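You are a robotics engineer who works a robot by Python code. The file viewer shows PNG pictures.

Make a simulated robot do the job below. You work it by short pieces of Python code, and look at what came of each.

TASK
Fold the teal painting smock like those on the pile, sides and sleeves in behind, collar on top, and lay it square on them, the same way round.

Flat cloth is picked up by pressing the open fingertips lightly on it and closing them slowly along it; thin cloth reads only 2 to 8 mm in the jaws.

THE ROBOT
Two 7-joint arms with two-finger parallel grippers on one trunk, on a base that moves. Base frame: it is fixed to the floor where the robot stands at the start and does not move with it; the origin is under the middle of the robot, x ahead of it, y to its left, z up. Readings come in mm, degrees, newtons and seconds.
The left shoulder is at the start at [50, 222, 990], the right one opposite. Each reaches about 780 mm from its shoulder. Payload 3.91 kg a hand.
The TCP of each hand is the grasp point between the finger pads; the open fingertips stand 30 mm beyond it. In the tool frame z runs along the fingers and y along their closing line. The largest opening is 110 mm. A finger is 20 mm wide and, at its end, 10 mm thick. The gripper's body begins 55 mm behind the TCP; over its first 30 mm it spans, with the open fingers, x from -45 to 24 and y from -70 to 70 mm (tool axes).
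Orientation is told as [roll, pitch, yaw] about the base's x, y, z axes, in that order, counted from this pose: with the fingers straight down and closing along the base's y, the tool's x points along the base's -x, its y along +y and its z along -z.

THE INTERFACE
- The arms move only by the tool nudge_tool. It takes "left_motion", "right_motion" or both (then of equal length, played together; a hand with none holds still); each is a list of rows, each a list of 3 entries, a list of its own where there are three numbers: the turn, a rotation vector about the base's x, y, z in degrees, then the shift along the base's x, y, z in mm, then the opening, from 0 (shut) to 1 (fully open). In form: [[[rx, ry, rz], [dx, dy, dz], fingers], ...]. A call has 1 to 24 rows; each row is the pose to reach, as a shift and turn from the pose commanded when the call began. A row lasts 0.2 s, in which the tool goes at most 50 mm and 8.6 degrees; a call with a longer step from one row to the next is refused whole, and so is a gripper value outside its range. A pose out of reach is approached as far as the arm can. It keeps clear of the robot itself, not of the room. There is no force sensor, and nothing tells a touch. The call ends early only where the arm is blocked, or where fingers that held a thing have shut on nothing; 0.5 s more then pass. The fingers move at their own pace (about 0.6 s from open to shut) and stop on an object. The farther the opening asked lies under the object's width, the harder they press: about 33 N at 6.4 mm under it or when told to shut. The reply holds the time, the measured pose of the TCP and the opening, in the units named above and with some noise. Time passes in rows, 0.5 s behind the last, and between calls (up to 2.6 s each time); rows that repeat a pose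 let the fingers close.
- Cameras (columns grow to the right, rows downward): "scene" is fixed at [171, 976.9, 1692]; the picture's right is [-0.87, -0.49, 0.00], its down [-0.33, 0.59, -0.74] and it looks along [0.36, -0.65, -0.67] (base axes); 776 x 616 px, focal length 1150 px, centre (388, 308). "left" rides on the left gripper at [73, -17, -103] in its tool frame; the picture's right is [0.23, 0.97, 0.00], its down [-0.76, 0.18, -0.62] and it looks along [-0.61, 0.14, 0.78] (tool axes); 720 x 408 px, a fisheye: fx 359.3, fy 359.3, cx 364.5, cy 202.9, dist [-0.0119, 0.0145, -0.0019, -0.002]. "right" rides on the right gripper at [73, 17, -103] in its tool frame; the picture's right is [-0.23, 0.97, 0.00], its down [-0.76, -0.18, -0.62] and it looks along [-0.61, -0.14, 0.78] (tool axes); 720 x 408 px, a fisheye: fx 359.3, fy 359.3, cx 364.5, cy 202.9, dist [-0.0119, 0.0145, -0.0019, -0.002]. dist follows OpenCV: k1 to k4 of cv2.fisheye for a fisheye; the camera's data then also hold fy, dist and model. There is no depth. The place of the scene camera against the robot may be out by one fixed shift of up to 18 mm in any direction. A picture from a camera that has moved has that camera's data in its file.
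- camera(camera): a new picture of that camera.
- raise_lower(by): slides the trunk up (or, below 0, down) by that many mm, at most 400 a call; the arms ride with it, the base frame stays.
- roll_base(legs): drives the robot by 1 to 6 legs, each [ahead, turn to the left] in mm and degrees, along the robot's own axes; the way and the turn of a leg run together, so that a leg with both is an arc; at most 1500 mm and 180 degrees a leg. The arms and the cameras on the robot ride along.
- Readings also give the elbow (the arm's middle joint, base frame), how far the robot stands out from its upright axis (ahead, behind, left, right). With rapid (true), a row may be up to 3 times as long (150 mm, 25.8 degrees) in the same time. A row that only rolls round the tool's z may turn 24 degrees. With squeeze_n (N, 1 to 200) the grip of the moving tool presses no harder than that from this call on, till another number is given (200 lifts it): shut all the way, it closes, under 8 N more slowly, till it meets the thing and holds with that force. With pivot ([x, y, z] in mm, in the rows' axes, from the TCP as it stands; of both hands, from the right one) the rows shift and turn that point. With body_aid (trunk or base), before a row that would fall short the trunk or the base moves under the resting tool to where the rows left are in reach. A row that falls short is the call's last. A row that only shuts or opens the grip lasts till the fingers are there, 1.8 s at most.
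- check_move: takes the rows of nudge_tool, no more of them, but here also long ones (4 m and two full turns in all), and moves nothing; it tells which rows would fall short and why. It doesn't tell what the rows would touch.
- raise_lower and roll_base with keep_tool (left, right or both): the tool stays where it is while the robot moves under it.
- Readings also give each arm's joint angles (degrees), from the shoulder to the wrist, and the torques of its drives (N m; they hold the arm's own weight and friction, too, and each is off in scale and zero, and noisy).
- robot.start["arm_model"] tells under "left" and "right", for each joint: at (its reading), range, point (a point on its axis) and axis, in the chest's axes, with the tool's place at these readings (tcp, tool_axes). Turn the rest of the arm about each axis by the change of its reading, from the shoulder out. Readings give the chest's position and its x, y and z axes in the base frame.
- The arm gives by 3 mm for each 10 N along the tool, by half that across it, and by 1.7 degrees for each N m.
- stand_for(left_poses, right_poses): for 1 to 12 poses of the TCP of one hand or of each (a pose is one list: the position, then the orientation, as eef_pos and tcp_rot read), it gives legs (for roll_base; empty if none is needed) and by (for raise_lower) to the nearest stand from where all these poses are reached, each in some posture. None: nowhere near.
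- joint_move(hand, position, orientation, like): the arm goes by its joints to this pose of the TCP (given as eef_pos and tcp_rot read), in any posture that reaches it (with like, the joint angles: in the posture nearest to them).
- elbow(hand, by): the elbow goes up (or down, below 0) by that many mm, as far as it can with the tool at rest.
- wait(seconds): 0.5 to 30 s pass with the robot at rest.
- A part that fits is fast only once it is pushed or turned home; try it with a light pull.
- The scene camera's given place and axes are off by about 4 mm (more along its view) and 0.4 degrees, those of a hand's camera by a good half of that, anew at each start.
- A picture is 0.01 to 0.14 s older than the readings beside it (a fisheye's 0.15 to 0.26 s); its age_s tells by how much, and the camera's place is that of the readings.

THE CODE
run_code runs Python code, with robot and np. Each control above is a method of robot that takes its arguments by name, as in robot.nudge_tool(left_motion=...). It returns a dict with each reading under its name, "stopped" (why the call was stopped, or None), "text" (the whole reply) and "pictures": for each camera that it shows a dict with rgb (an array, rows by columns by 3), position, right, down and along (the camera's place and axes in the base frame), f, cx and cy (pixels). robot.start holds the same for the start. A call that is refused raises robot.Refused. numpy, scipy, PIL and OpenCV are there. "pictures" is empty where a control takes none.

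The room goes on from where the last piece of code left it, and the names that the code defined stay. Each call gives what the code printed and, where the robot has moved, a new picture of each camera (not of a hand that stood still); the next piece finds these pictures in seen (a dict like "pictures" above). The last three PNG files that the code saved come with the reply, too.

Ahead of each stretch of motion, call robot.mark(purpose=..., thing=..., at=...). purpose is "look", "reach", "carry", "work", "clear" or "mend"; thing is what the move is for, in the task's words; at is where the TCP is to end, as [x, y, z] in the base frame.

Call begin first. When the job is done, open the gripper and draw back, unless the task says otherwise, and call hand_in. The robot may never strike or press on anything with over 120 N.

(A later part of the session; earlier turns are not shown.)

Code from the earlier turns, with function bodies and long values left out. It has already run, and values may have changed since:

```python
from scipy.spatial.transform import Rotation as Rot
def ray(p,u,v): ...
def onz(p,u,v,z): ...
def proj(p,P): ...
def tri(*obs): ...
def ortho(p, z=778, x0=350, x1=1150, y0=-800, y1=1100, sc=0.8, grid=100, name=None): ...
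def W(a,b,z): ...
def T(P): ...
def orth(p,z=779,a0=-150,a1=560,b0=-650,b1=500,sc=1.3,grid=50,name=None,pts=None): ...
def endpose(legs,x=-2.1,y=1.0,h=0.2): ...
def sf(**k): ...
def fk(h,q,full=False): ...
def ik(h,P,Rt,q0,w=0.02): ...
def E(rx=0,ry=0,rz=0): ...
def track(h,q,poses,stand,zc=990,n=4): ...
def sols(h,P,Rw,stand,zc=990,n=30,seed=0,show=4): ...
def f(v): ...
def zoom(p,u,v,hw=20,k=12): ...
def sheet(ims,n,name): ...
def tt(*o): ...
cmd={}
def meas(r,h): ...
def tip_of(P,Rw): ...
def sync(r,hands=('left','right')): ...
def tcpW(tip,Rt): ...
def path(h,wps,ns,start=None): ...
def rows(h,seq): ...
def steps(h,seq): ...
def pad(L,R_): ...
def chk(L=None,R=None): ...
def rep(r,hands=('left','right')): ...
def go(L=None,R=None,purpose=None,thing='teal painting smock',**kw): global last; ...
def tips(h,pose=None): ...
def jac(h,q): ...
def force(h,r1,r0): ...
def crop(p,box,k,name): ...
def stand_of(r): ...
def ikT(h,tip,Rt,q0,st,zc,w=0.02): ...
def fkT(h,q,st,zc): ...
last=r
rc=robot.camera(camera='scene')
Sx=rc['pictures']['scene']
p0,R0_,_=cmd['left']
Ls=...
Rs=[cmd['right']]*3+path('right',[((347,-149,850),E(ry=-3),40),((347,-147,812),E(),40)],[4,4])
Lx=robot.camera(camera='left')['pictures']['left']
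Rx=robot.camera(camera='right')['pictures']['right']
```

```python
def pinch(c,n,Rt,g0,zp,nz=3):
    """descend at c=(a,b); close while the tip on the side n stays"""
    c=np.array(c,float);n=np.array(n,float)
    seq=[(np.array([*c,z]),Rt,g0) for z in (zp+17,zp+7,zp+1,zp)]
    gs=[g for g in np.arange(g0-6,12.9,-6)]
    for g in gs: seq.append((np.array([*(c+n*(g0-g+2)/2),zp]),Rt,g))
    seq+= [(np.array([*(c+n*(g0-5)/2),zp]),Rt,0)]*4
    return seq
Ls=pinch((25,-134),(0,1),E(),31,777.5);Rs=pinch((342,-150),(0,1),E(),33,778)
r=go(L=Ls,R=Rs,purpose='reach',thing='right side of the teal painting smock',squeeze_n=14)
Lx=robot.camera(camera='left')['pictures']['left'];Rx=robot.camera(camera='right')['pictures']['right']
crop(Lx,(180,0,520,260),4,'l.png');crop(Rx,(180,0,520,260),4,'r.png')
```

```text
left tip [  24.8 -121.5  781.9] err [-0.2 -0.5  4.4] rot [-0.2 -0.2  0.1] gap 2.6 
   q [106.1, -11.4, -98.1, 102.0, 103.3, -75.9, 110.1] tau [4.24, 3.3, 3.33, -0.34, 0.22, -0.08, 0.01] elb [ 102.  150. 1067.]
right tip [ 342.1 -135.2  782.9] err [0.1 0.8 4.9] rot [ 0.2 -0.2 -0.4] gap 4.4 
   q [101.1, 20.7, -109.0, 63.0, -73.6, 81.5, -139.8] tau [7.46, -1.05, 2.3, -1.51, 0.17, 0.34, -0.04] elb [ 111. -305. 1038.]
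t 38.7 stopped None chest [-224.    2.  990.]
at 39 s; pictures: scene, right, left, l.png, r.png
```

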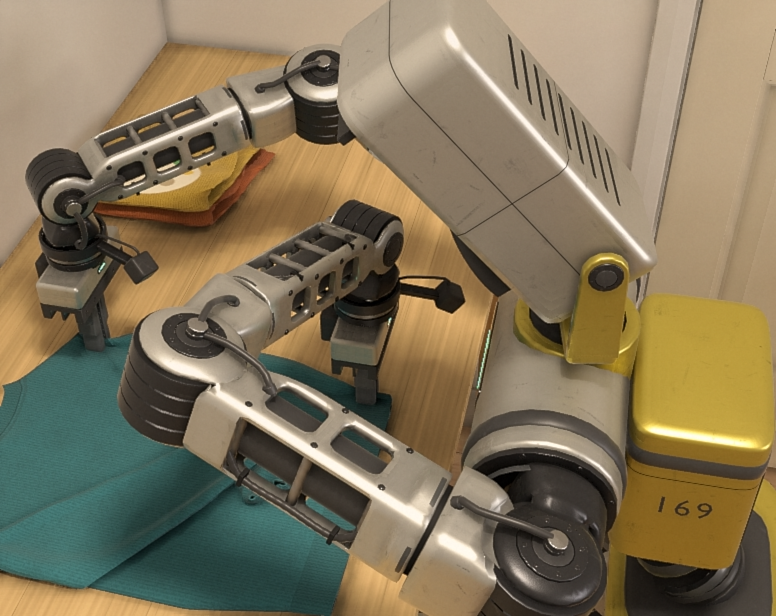

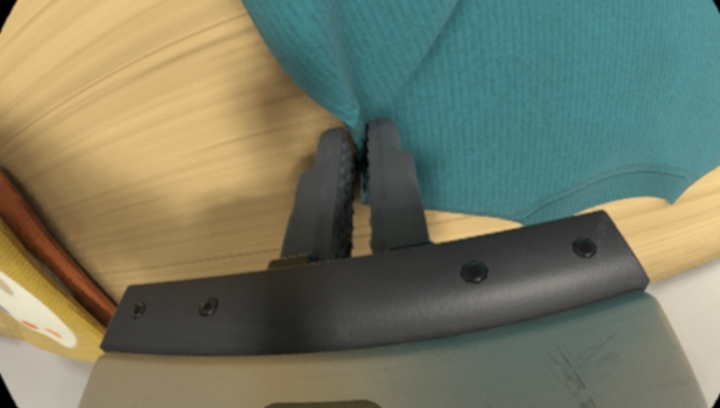

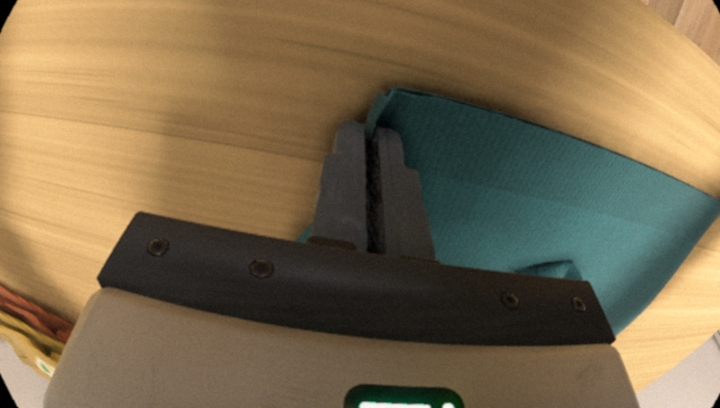

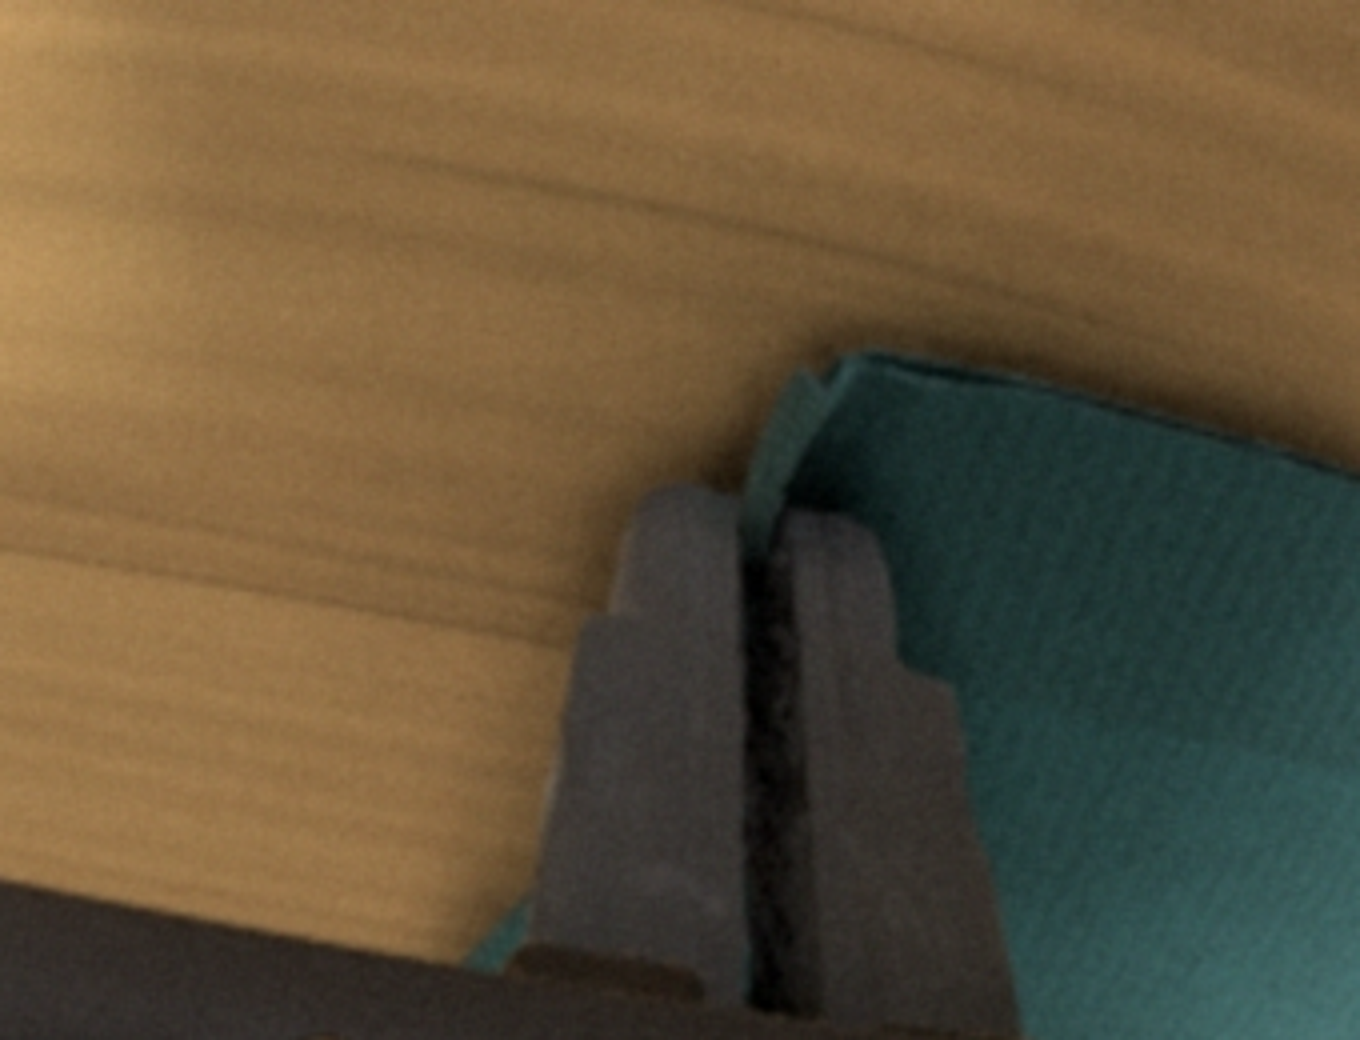

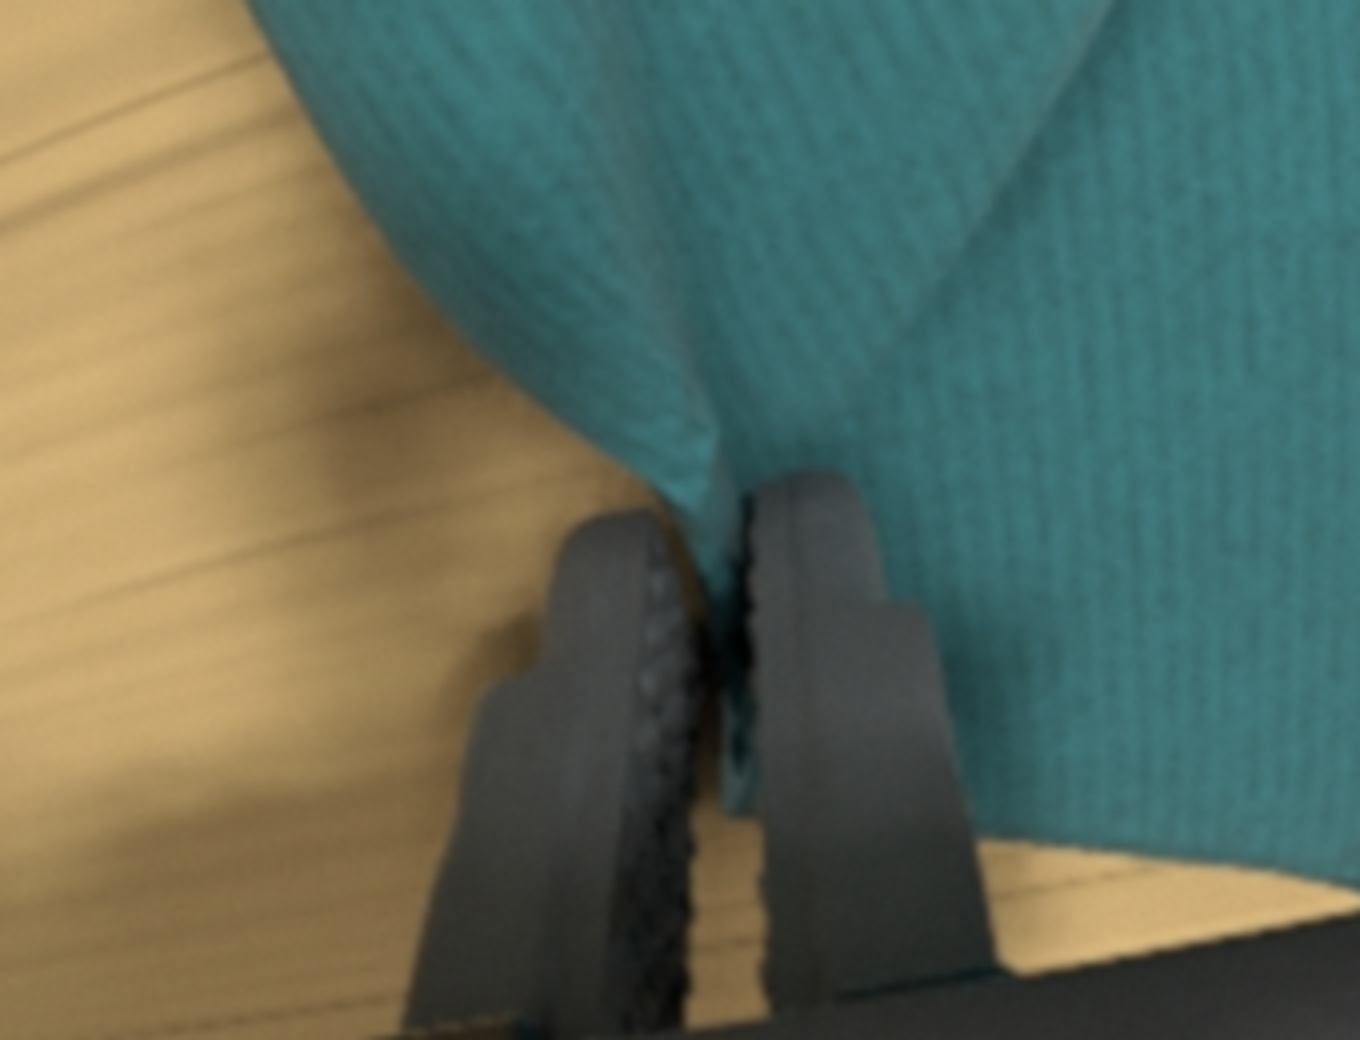

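```python
Ls=path('left',[((24,-114,800),E(rx=-4),0),((22,-85,824),E(rx=-18),0)],[2,3])
Rs=path('right',[((343,-126,803),E(rx=-3,ry=-2),0),((345,-88,834),E(rx=-14,ry=-6),0)],[2,3])
r=go(L=Ls,R=Rs,purpose='work',thing='right side of the teal painting smock')
Sx=robot.camera(camera='scene')['pictures']['scene'];crop(Sx,(0,280,420,520),3,'z.png')
```

```text
left tip [ 22.  -85.4 824. ] err [-0.  -0.4 -0. ] rot [-17.9   0.    0.2] gap 2.6 
   q [105.7, 9.1, -92.4, 122.8, 95.9, -65.3, 114.1] tau [5.81, 1.13, 5.6, -1.05, 0.19, 0.38, 0.01] elb [ 110.  255. 1070.]
right tip [345.1 -88.2 833.9] err [ 0.1 -0.2 -0.1] rot [-13.7  -5.9  -0.1] gap 3.9 
   q [108.1, 6.7, -113.2, 58.5, -77.2, 88.8, -131.2] tau [10.73, 0.77, 3.36, -3.09, -0.41, 0.0, -0.03] elb [ 115. -234. 1075.]
t 40.9 stopped None chest [-223.    2.  990.]
at 41 s; pictures: scene, right, left, z.png
```

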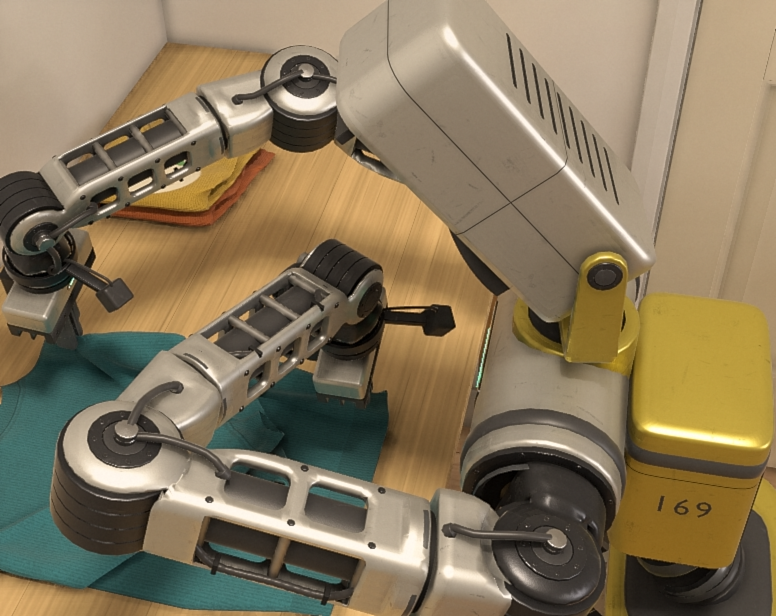

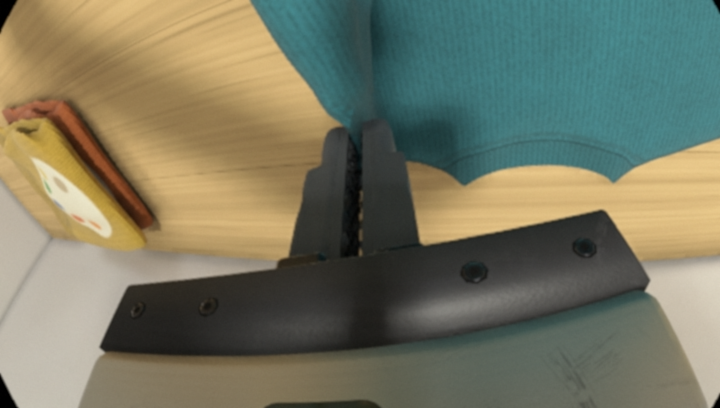

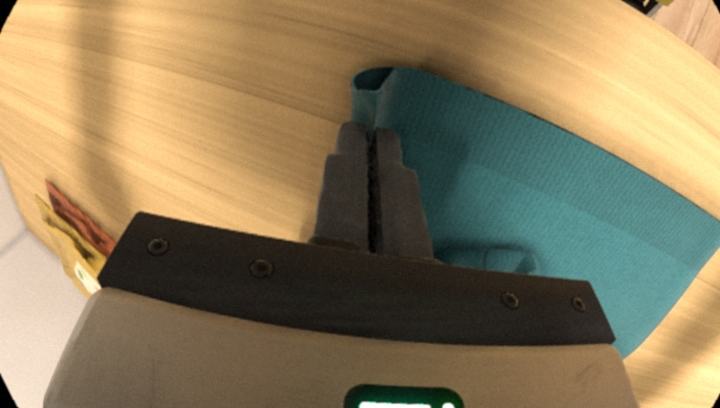

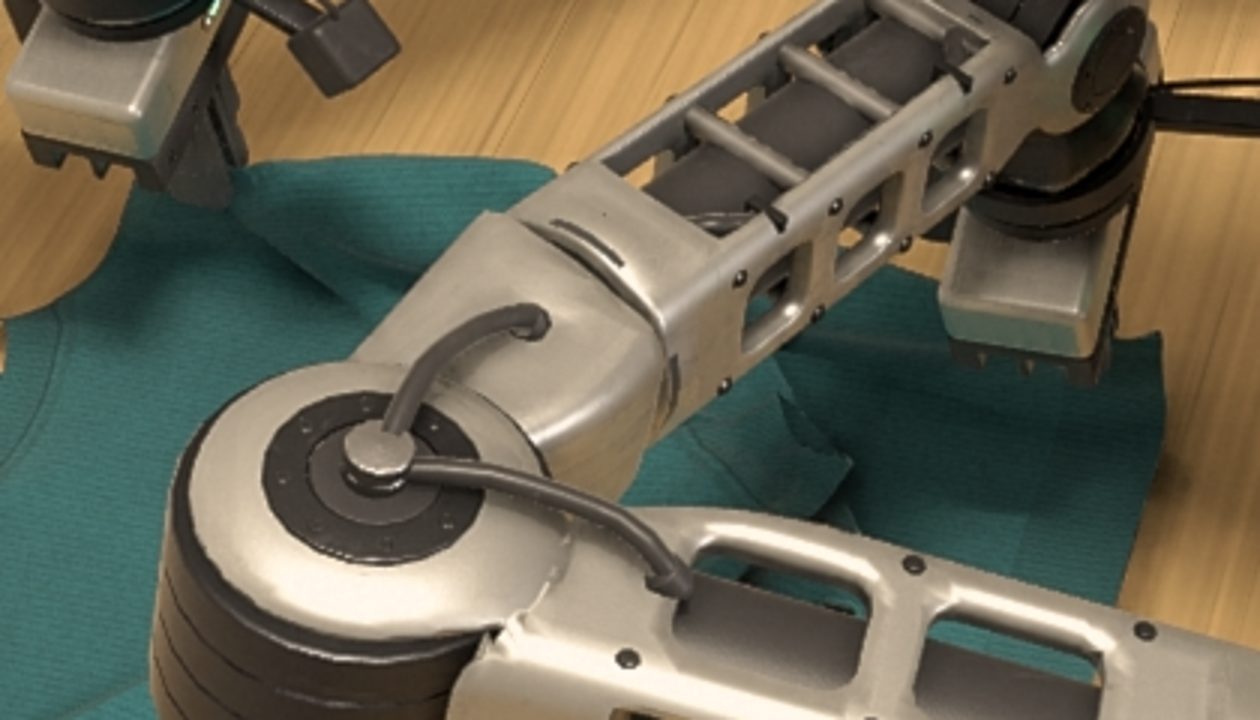

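```python
Rx=robot.camera(camera='right')['pictures']['right'];Lx=robot.camera(camera='left')['pictures']['left']
for uv in [(100,333),(130,332),(172,333),(184,337),(298,369),(315,375),(386,391)]:
    print(uv,[T(onz(Sx,*uv,z)).round()[:2] for z in (783,800,820,840)])
print('right cam')
for uv in [(251,0),(290,60),(325,108)]:
    print(uv,[T(onz(Rx,*uv,z)).round()[:2] for z in (783,800,820,840)])
print(T(Rx['position']),T(Lx['position']))
crop(Lx,(240,20,560,300),4,'l.png');crop(Rx,(180,0,520,260),4,'r.png')
```

```text
(100, 333) [array([ 351., -152.]), array([ 341., -136.]), array([ 329., -117.]), array([318., -98.])]
(130, 332) [array([ 318., -161.]), array([ 309., -145.]), array([ 298., -125.]), array([ 287., -106.])]
(172, 333) [array([ 270., -170.]), array([ 262., -153.]), array([ 252., -134.]), array([ 242., -114.])]
(184, 337) [array([ 254., -166.]), array([ 246., -150.]), array([ 237., -131.]), array([ 227., -111.])]
(298, 369) [array([ 113., -144.]), array([ 107., -128.]), array([ 101., -109.]), array([ 95., -91.])]
(315, 375) [array([  92., -139.]), array([  87., -123.]), array([  81., -105.]), array([ 75., -86.])]
(386, 391) [array([  10., -132.]), array([   6., -116.]), array([  2., -98.]), array([ -2., -79.])]
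right cam
(251, 0) [array([ 282., -145.]), array([ 280., -135.]), array([ 277., -122.]), array([ 275., -110.])]
(290, 60) [array([ 321., -137.]), array([ 315., -127.]), array([ 308., -116.]), array([ 301., -104.])]
(325, 108) [array([ 355., -127.]), array([ 345., -118.]), array([ 334., -108.]), array([323., -98.])]
[261.28885437 -41.37263081 950.8       ] [-50.89363321 -59.96764209 955.7       ]
at 41 s; pictures: l.png, r.png
```

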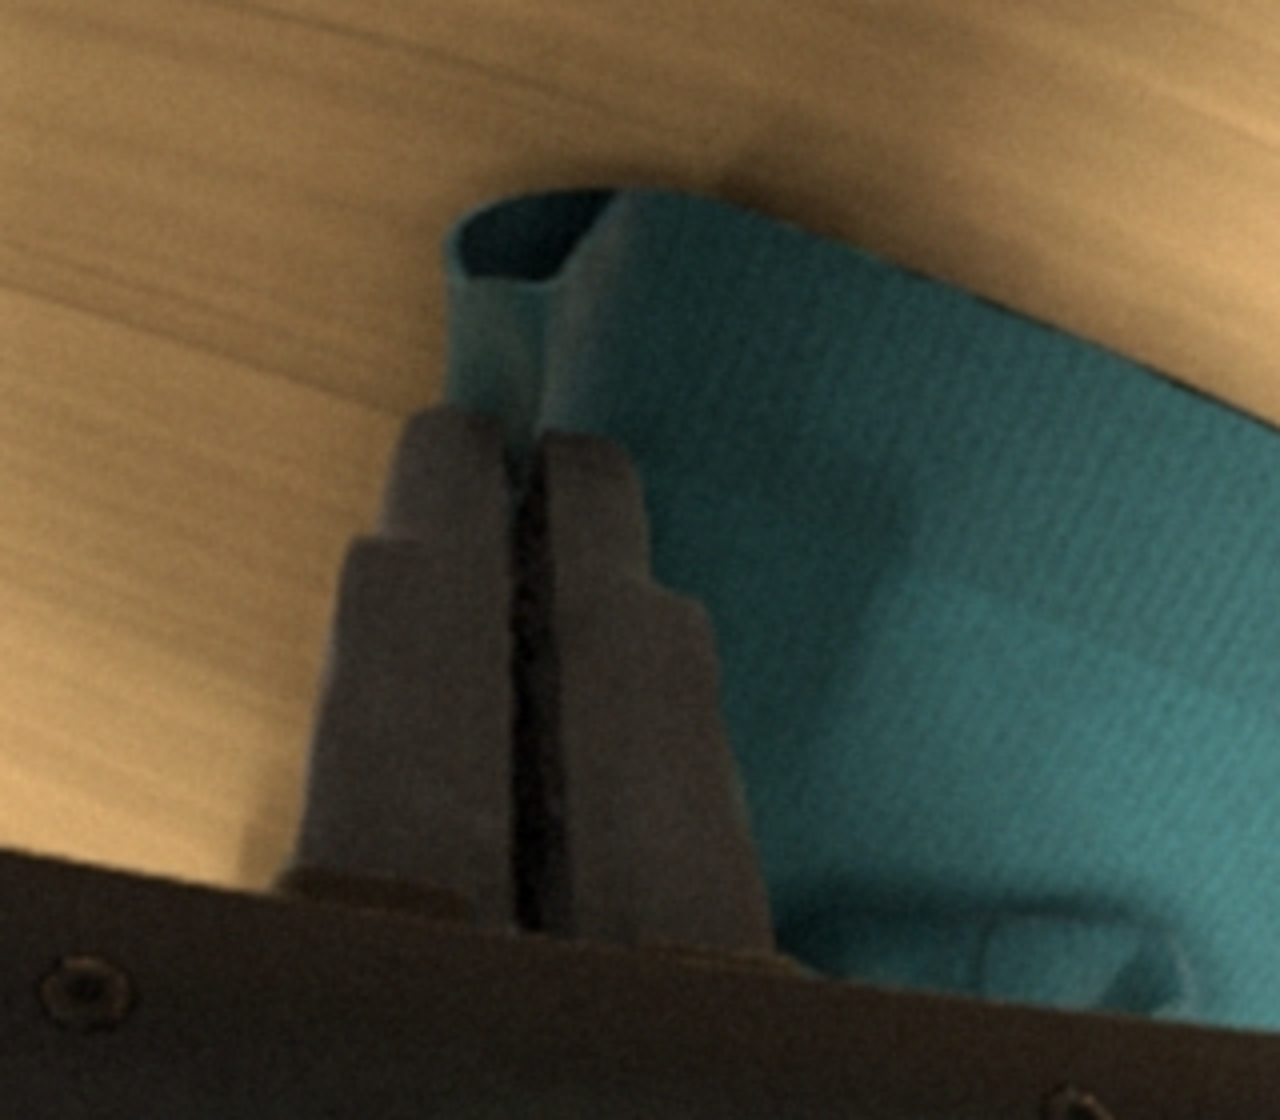

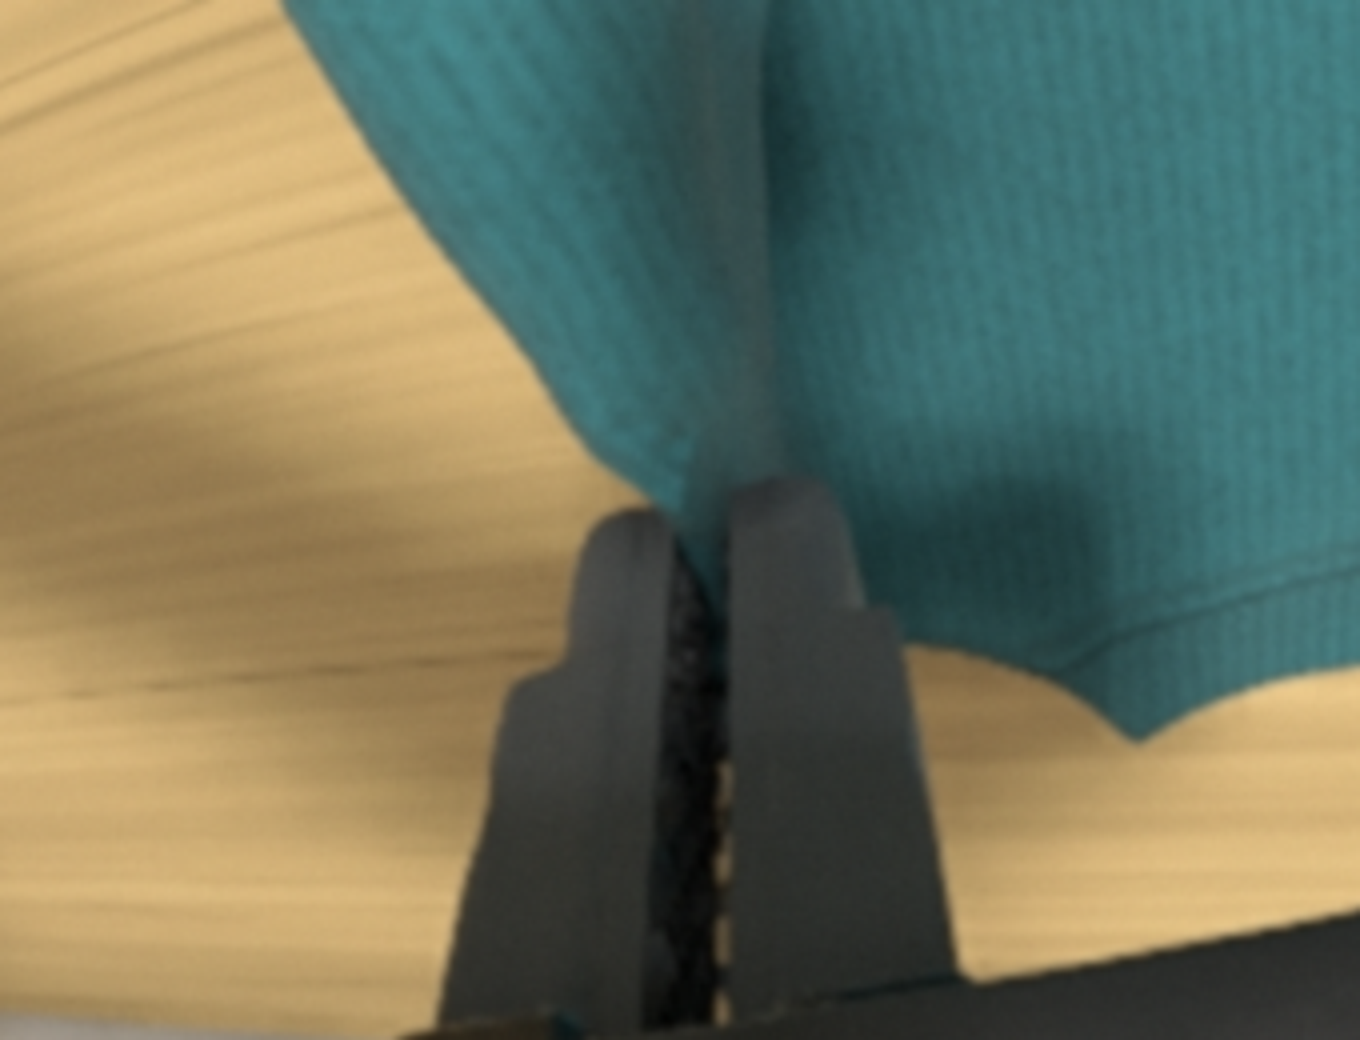

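```python
Ls=path('left',[((21,-62,818),E(rx=-30),0),((21,-46,799),E(rx=-38),0)],[2,3])
Rs=path('right',[((346,-60,828),E(rx=-24,ry=-12),0),((346,-41,803),E(rx=-32,ry=-17),0)],[2,3])
chk(L=Ls,R=Rs)
r=go(L=Ls,R=Rs,purpose='work',thing='right side of the teal painting smock')
Sx=robot.camera(camera='scene')['pictures']['scene'];crop(Sx,(0,280,420,520),3,'z.png')
Lx=robot.camera(camera='left')['pictures']['left'];Rx=robot.camera(camera='right')['pictures']['right']
orth(Sx,z=788,name='o1.png',b0=-250,b1=250,a0=-50,a1=450,sc=2)
```

```text
L 5 [16.5  6. ]
R 5 [18.8  5.8]
every row is in reach
left tip [ 21.  -46.5 799.4] err [ 0.  -0.5  0.4] rot [-38.   -0.2   0.1] gap 2.3 
   q [94.2, 32.0, -98.3, 139.8, 73.3, -47.6, 113.4] tau [5.37, 0.3, 4.96, 0.3, 0.14, 0.59, 0.03] elb [  85.  368. 1007.]
right tip [346.2 -41.4 802.4] err [ 0.2 -0.4 -0.6] rot [-32.2 -16.9  -0.1] gap 3.9 
   q [103.7, -12.3, -122.5, 48.8, -86.7, 92.6, -118.5] tau [10.86, 1.6, 2.55, -3.63, -0.66, 0.19, 0.03] elb [ 110. -137. 1048.]
t 42.4 stopped None chest [-223.    2.  990.]
at 43 s; pictures: scene, right, left, z.png, o1.png
```

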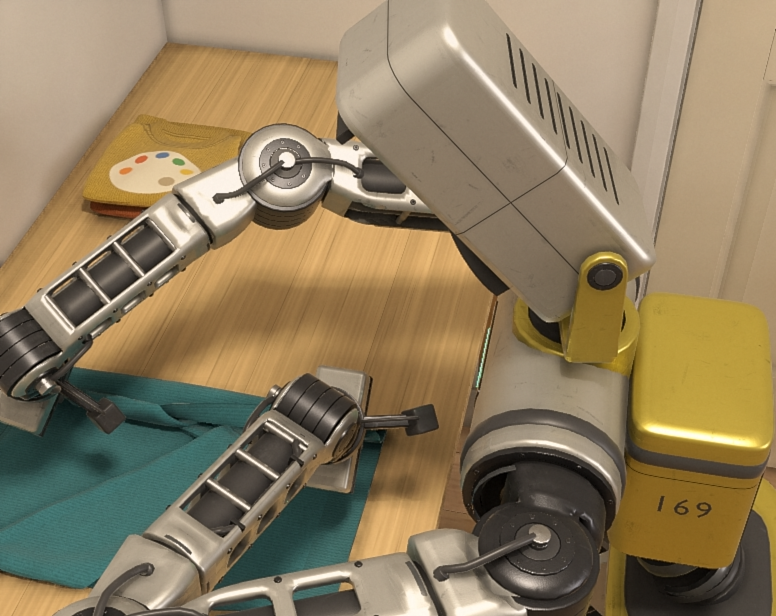

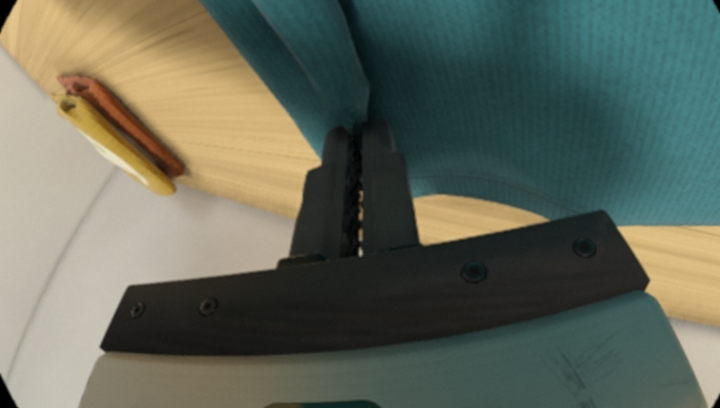

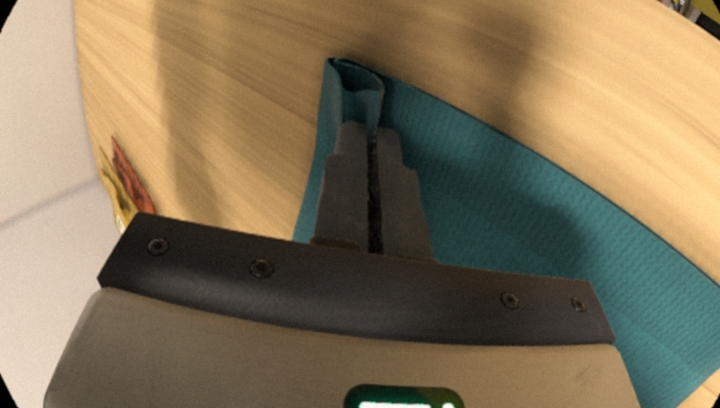

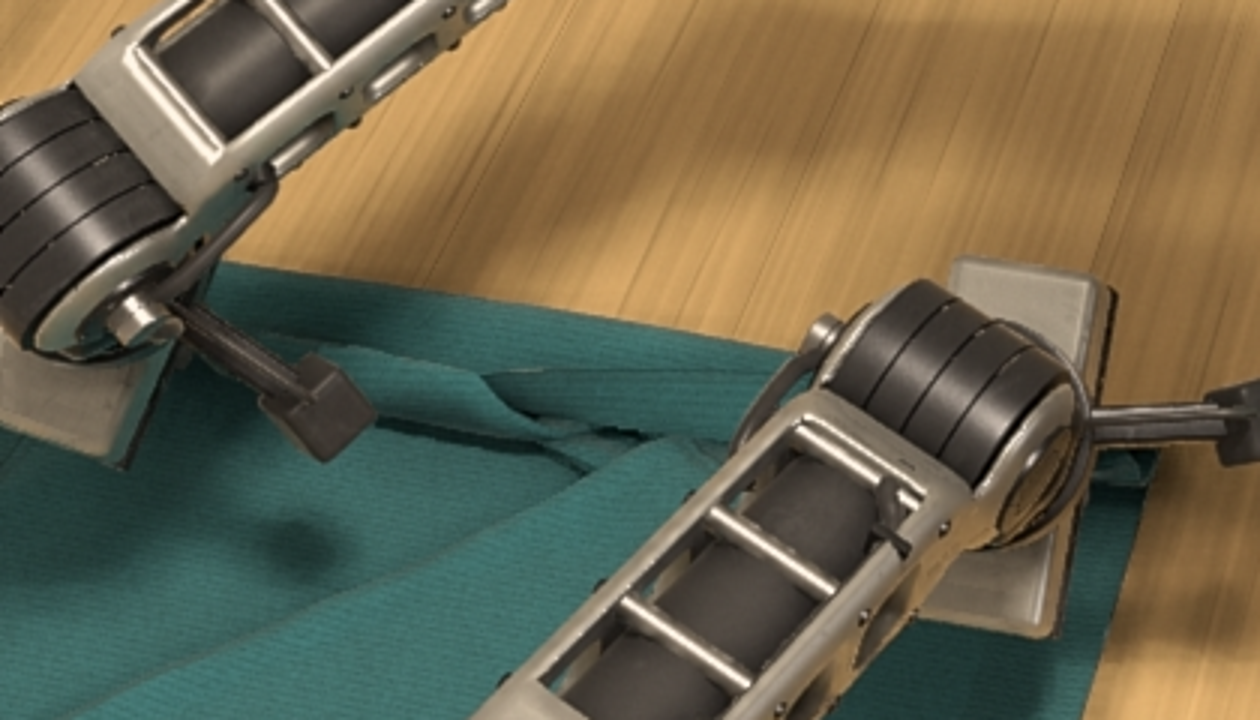

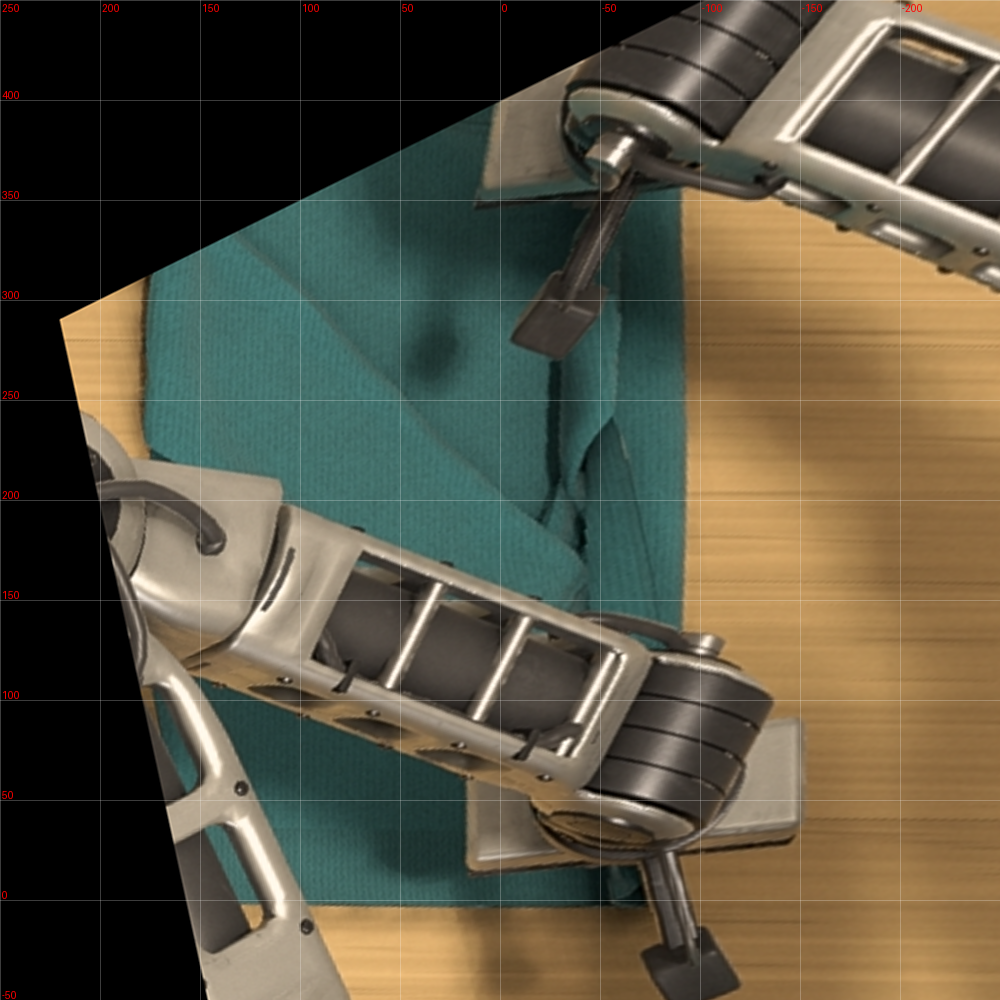

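```python
orth(Lx,z=787,name='o1.png',b0=-160,b1=100,a0=-40,a1=140,sc=4,grid=20)
orth(Rx,z=787,name='o2.png',b0=-160,b1=100,a0=240,a1=440,sc=4,grid=20)
print(T(Lx['position']),T(Rx['position']))
crop(Lx,(240,20,560,300),4,'l.png')
```

```text
[-52.12966392  23.10125839 914.3       ] [247.75780548  42.5163477  880.1       ]
at 43 s; pictures: o1.png, o2.png, l.png
```

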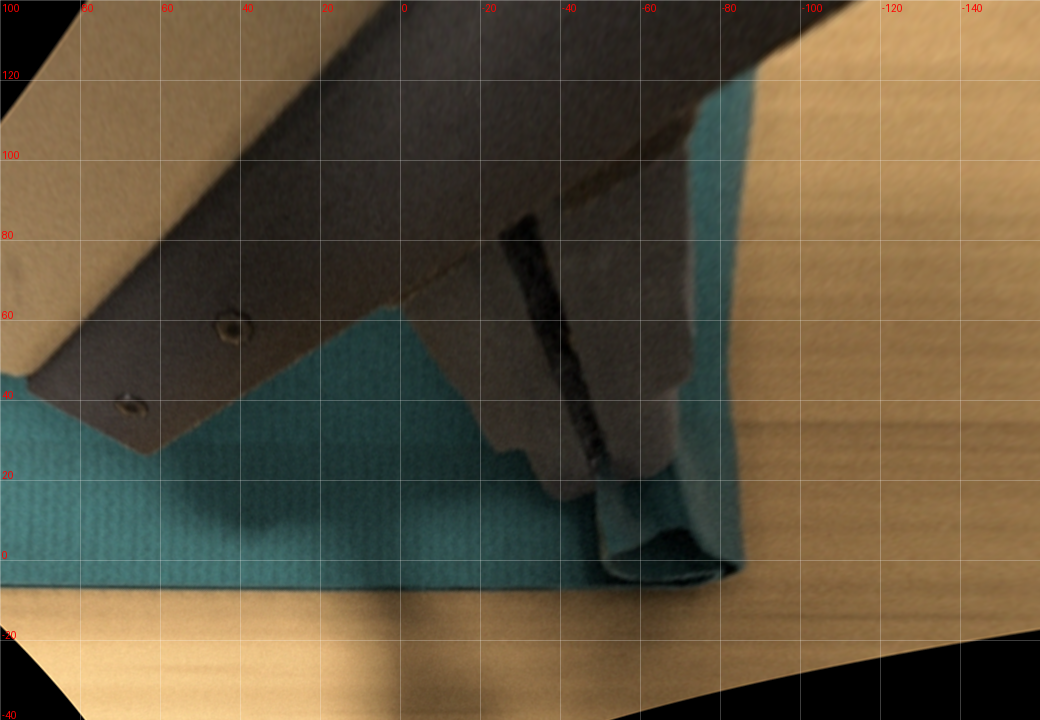

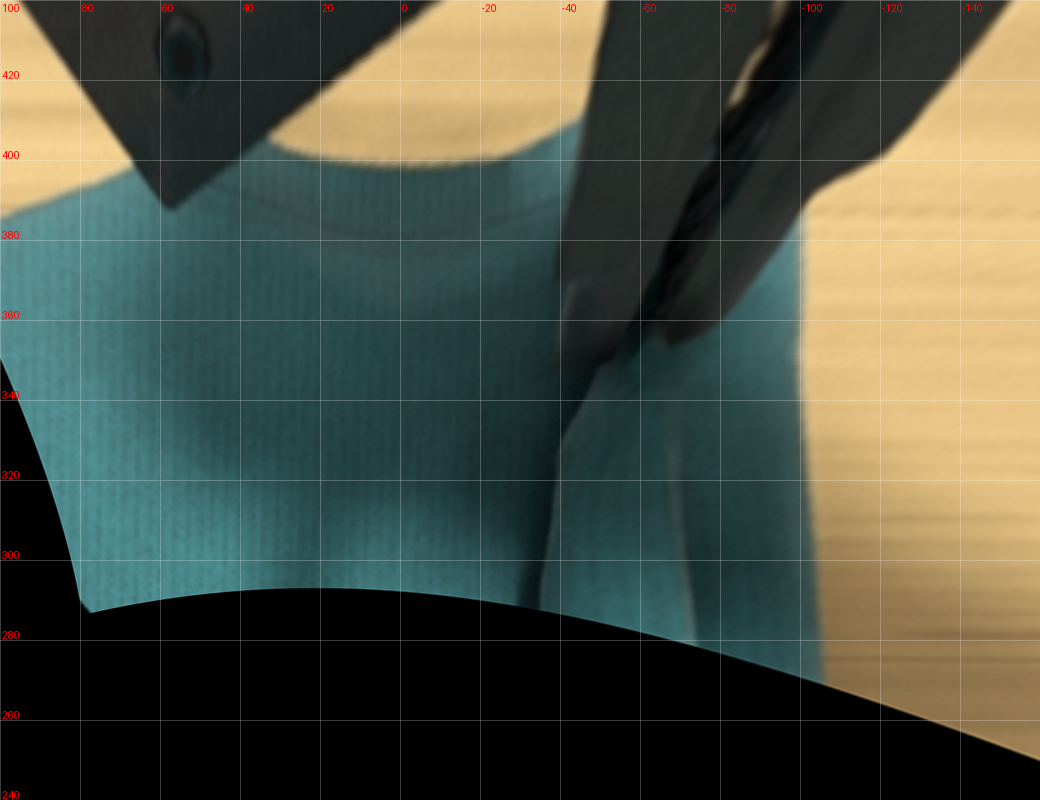

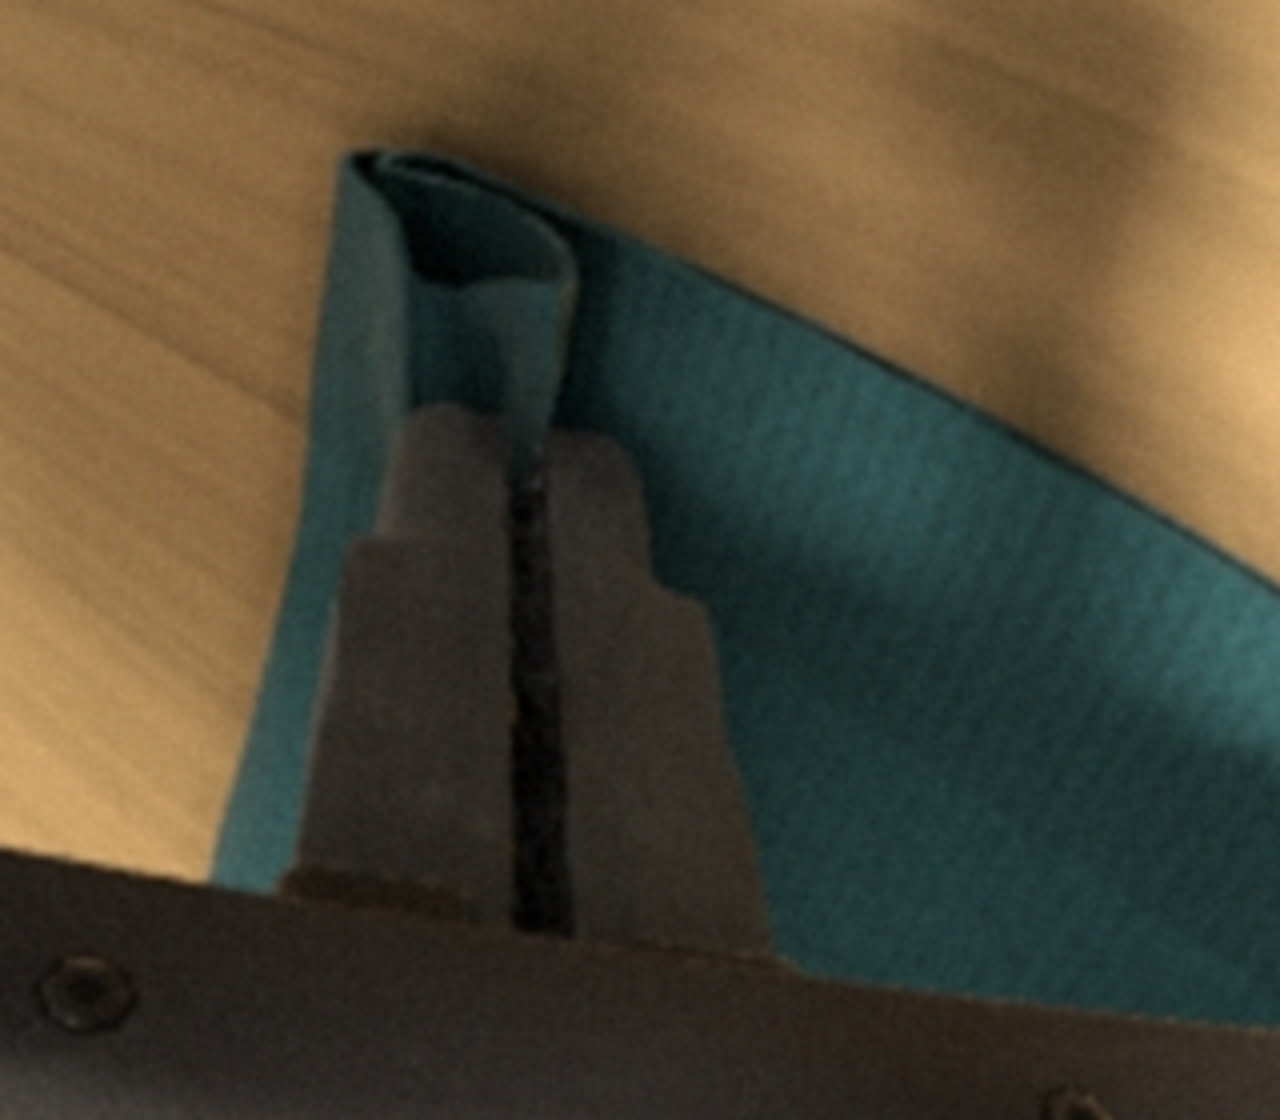

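```python
def simq(h,seq,q=None):
    st,zc=stand_of(last);q=np.array(last[h+'_joint angles']) if q is None else q;out=[]
    for p,Rt,g in seq:
        q,e=ikT(h,p,Rt,q,st,zc);out.append((q,e,fkT(h,q,st,zc)))
    return out
def blobs(h,f):
    tip,Rt,pts=f;B=[]
    for t in np.linspace(0,1,7): B.append((pts[1]+(pts[3]-pts[1])*t,58));B.append((pts[3]+(pts[5]-pts[3])*t,52))
    for z in (130,175): B.append((tip+Rt@[0,0,z],55))
    for y in (-45,0,45): B.append((tip+Rt@[10,y,105],42))
    B.append((tip+Rt@[-80,-17 if h=='left' else 17,140],35));B.append((tip+Rt@[0,0,25],25))
    return B
def clear(L,R):
    L,R=pad(L,R);a=simq('left',L);b=simq('right',R);out=[]
    for x,y in zip(a,b):
        out.append(min(np.linalg.norm(p-q)-r1-r2 for p,r1 in blobs('left',x[2]) for q,r2 in blobs('right',y[2])))
    print('clear',np.round(out).astype(int),'ikerr',round(max(x[1] for x in a),1),round(max(x[1] for x in b),1))
    print(' qL',a[-1][0].round(),'qR',b[-1][0].round())
pl,Rl,_=cmd['left'];pr,Rr_,_=cmd['right']
Ls=[(pl+[0,3,-2],Rl,14),(pl+[0,9,0],Rl,26),(pl+[0,18,3],Rl,28)]
Ls+=path('left',[((25,0,825),E(rx=-30),31),((120,130,880),E(rx=-8),34),((250,190,915),E(),38)],[2,5,5],start=Ls[-1])
Rs=[(pr+[0,3,-2],Rr_,14),(pr+[0,9,0],Rr_,26),(pr+[0,18,3],Rr_,28)]
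Rs+=path('right',[((343,-2,830),E(rx=-25,ry=-15),31),((230,-45,895),E(rx=-8,ry=-5),31),((100,-50,925),E(),31)],[2,5,5],start=Rs[-1])
clear(Ls,Rs);chk(L=Ls,R=Rs)
```

```text
clear [ 90  88  83  80  88 100  73  37  25  37  33  35  55  88 112] ikerr 2.9 0.0
 qL [112.  38. -95.  87. 107. -99.  50.] qR [125.  27. -96. 113. -57.  88. -95.]
L 15 [37.8  4.4]
R 15 [33.6  3.9]
every row is in reach
at 43 s; pictures: scene
```

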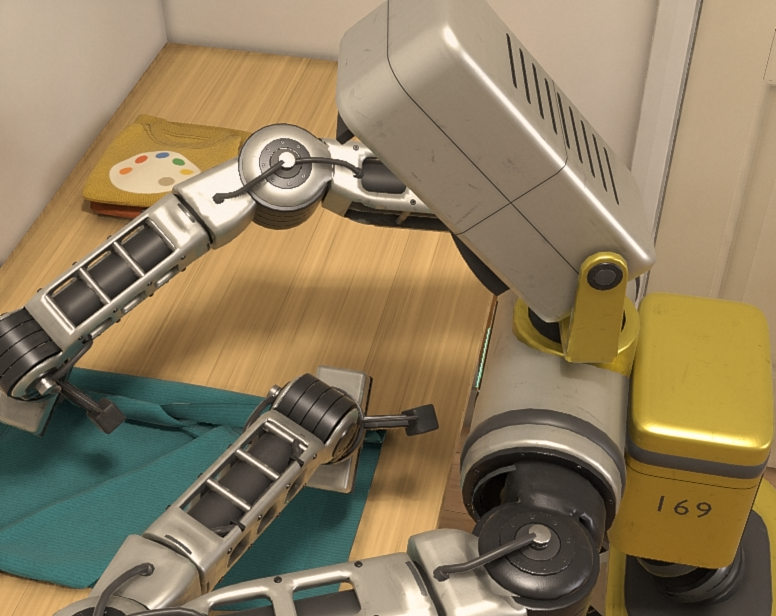

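```python
Ls=Ls[:3]+path('left',[((25,0,825),E(rx=-30),31),((120,155,880),E(rx=-8),34),((270,195,915),E(),38)],[2,5,5],start=Ls[2])
Rs=Rs[:3]+path('right',[((343,-2,830),E(rx=-25,ry=-15),31),((255,-75,895),E(rx=-5,ry=-5),31),((100,-55,925),E(),31)],[2,5,5],start=Rs[2])
clear(Ls,Rs);print(steps('left',Ls),steps('right',Rs))
r=go(L=Ls,R=Rs,purpose='clear',thing='right side of the teal painting smock')
Sx=robot.camera(camera='scene')['pictures']['scene']
Lx=robot.camera(camera='left')['pictures']['left'];Rx=robot.camera(camera='right')['pictures']['right']
orth(Sx,z=788,name='o1.png',b0=-250,b1=250,a0=-50,a1=450,sc=2)
orth(Rx,z=788,name='o2.png',b0=-250,b1=250,a0=-50,a1=450,sc=2)
orth(Lx,z=786,name='l.png',b0=-150,b1=250,a0=200,a1=450,sc=3,grid=20)
```

```text
clear [ 90  88  83  79  88 106  84  73  85 101  92  84  90 113 129] ikerr 2.9 0.0
 qL [ 111.   36.  -95.   82.  106. -100.   46.] qR [126.  28. -97. 114. -57.  87. -96.]
[44.   4.4] [37.5  4.5]
left tip [269.8 195.5 914.9] err [-0.2  0.5 -0.1] rot [0.1 0.1 0. ] gap 38.5 
   q [112.1, 35.7, -96.3, 81.5, 106.8, -99.4, 45.6] tau [8.39, -1.07, 5.5, -1.51, 0.21, 0.09, -0.04] elb [  59.  385. 1083.]
right tip [ 99.3 -55.4 924.9] err [-0.7 -0.4 -0.1] rot [-0.   0.1 -0.1] gap 29.9 
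   q [126.5, 28.0, -97.3, 113.9, -56.4, 86.9, -96.4] tau [6.68, -0.6, 3.8, -4.13, 0.08, 0.07, -0.06] elb [  50. -339. 1149.]
t 46.2 stopped None chest [-223.    2.  989.]
at 46 s; pictures: scene, right, left, o1.png, o2.png, l.png
```

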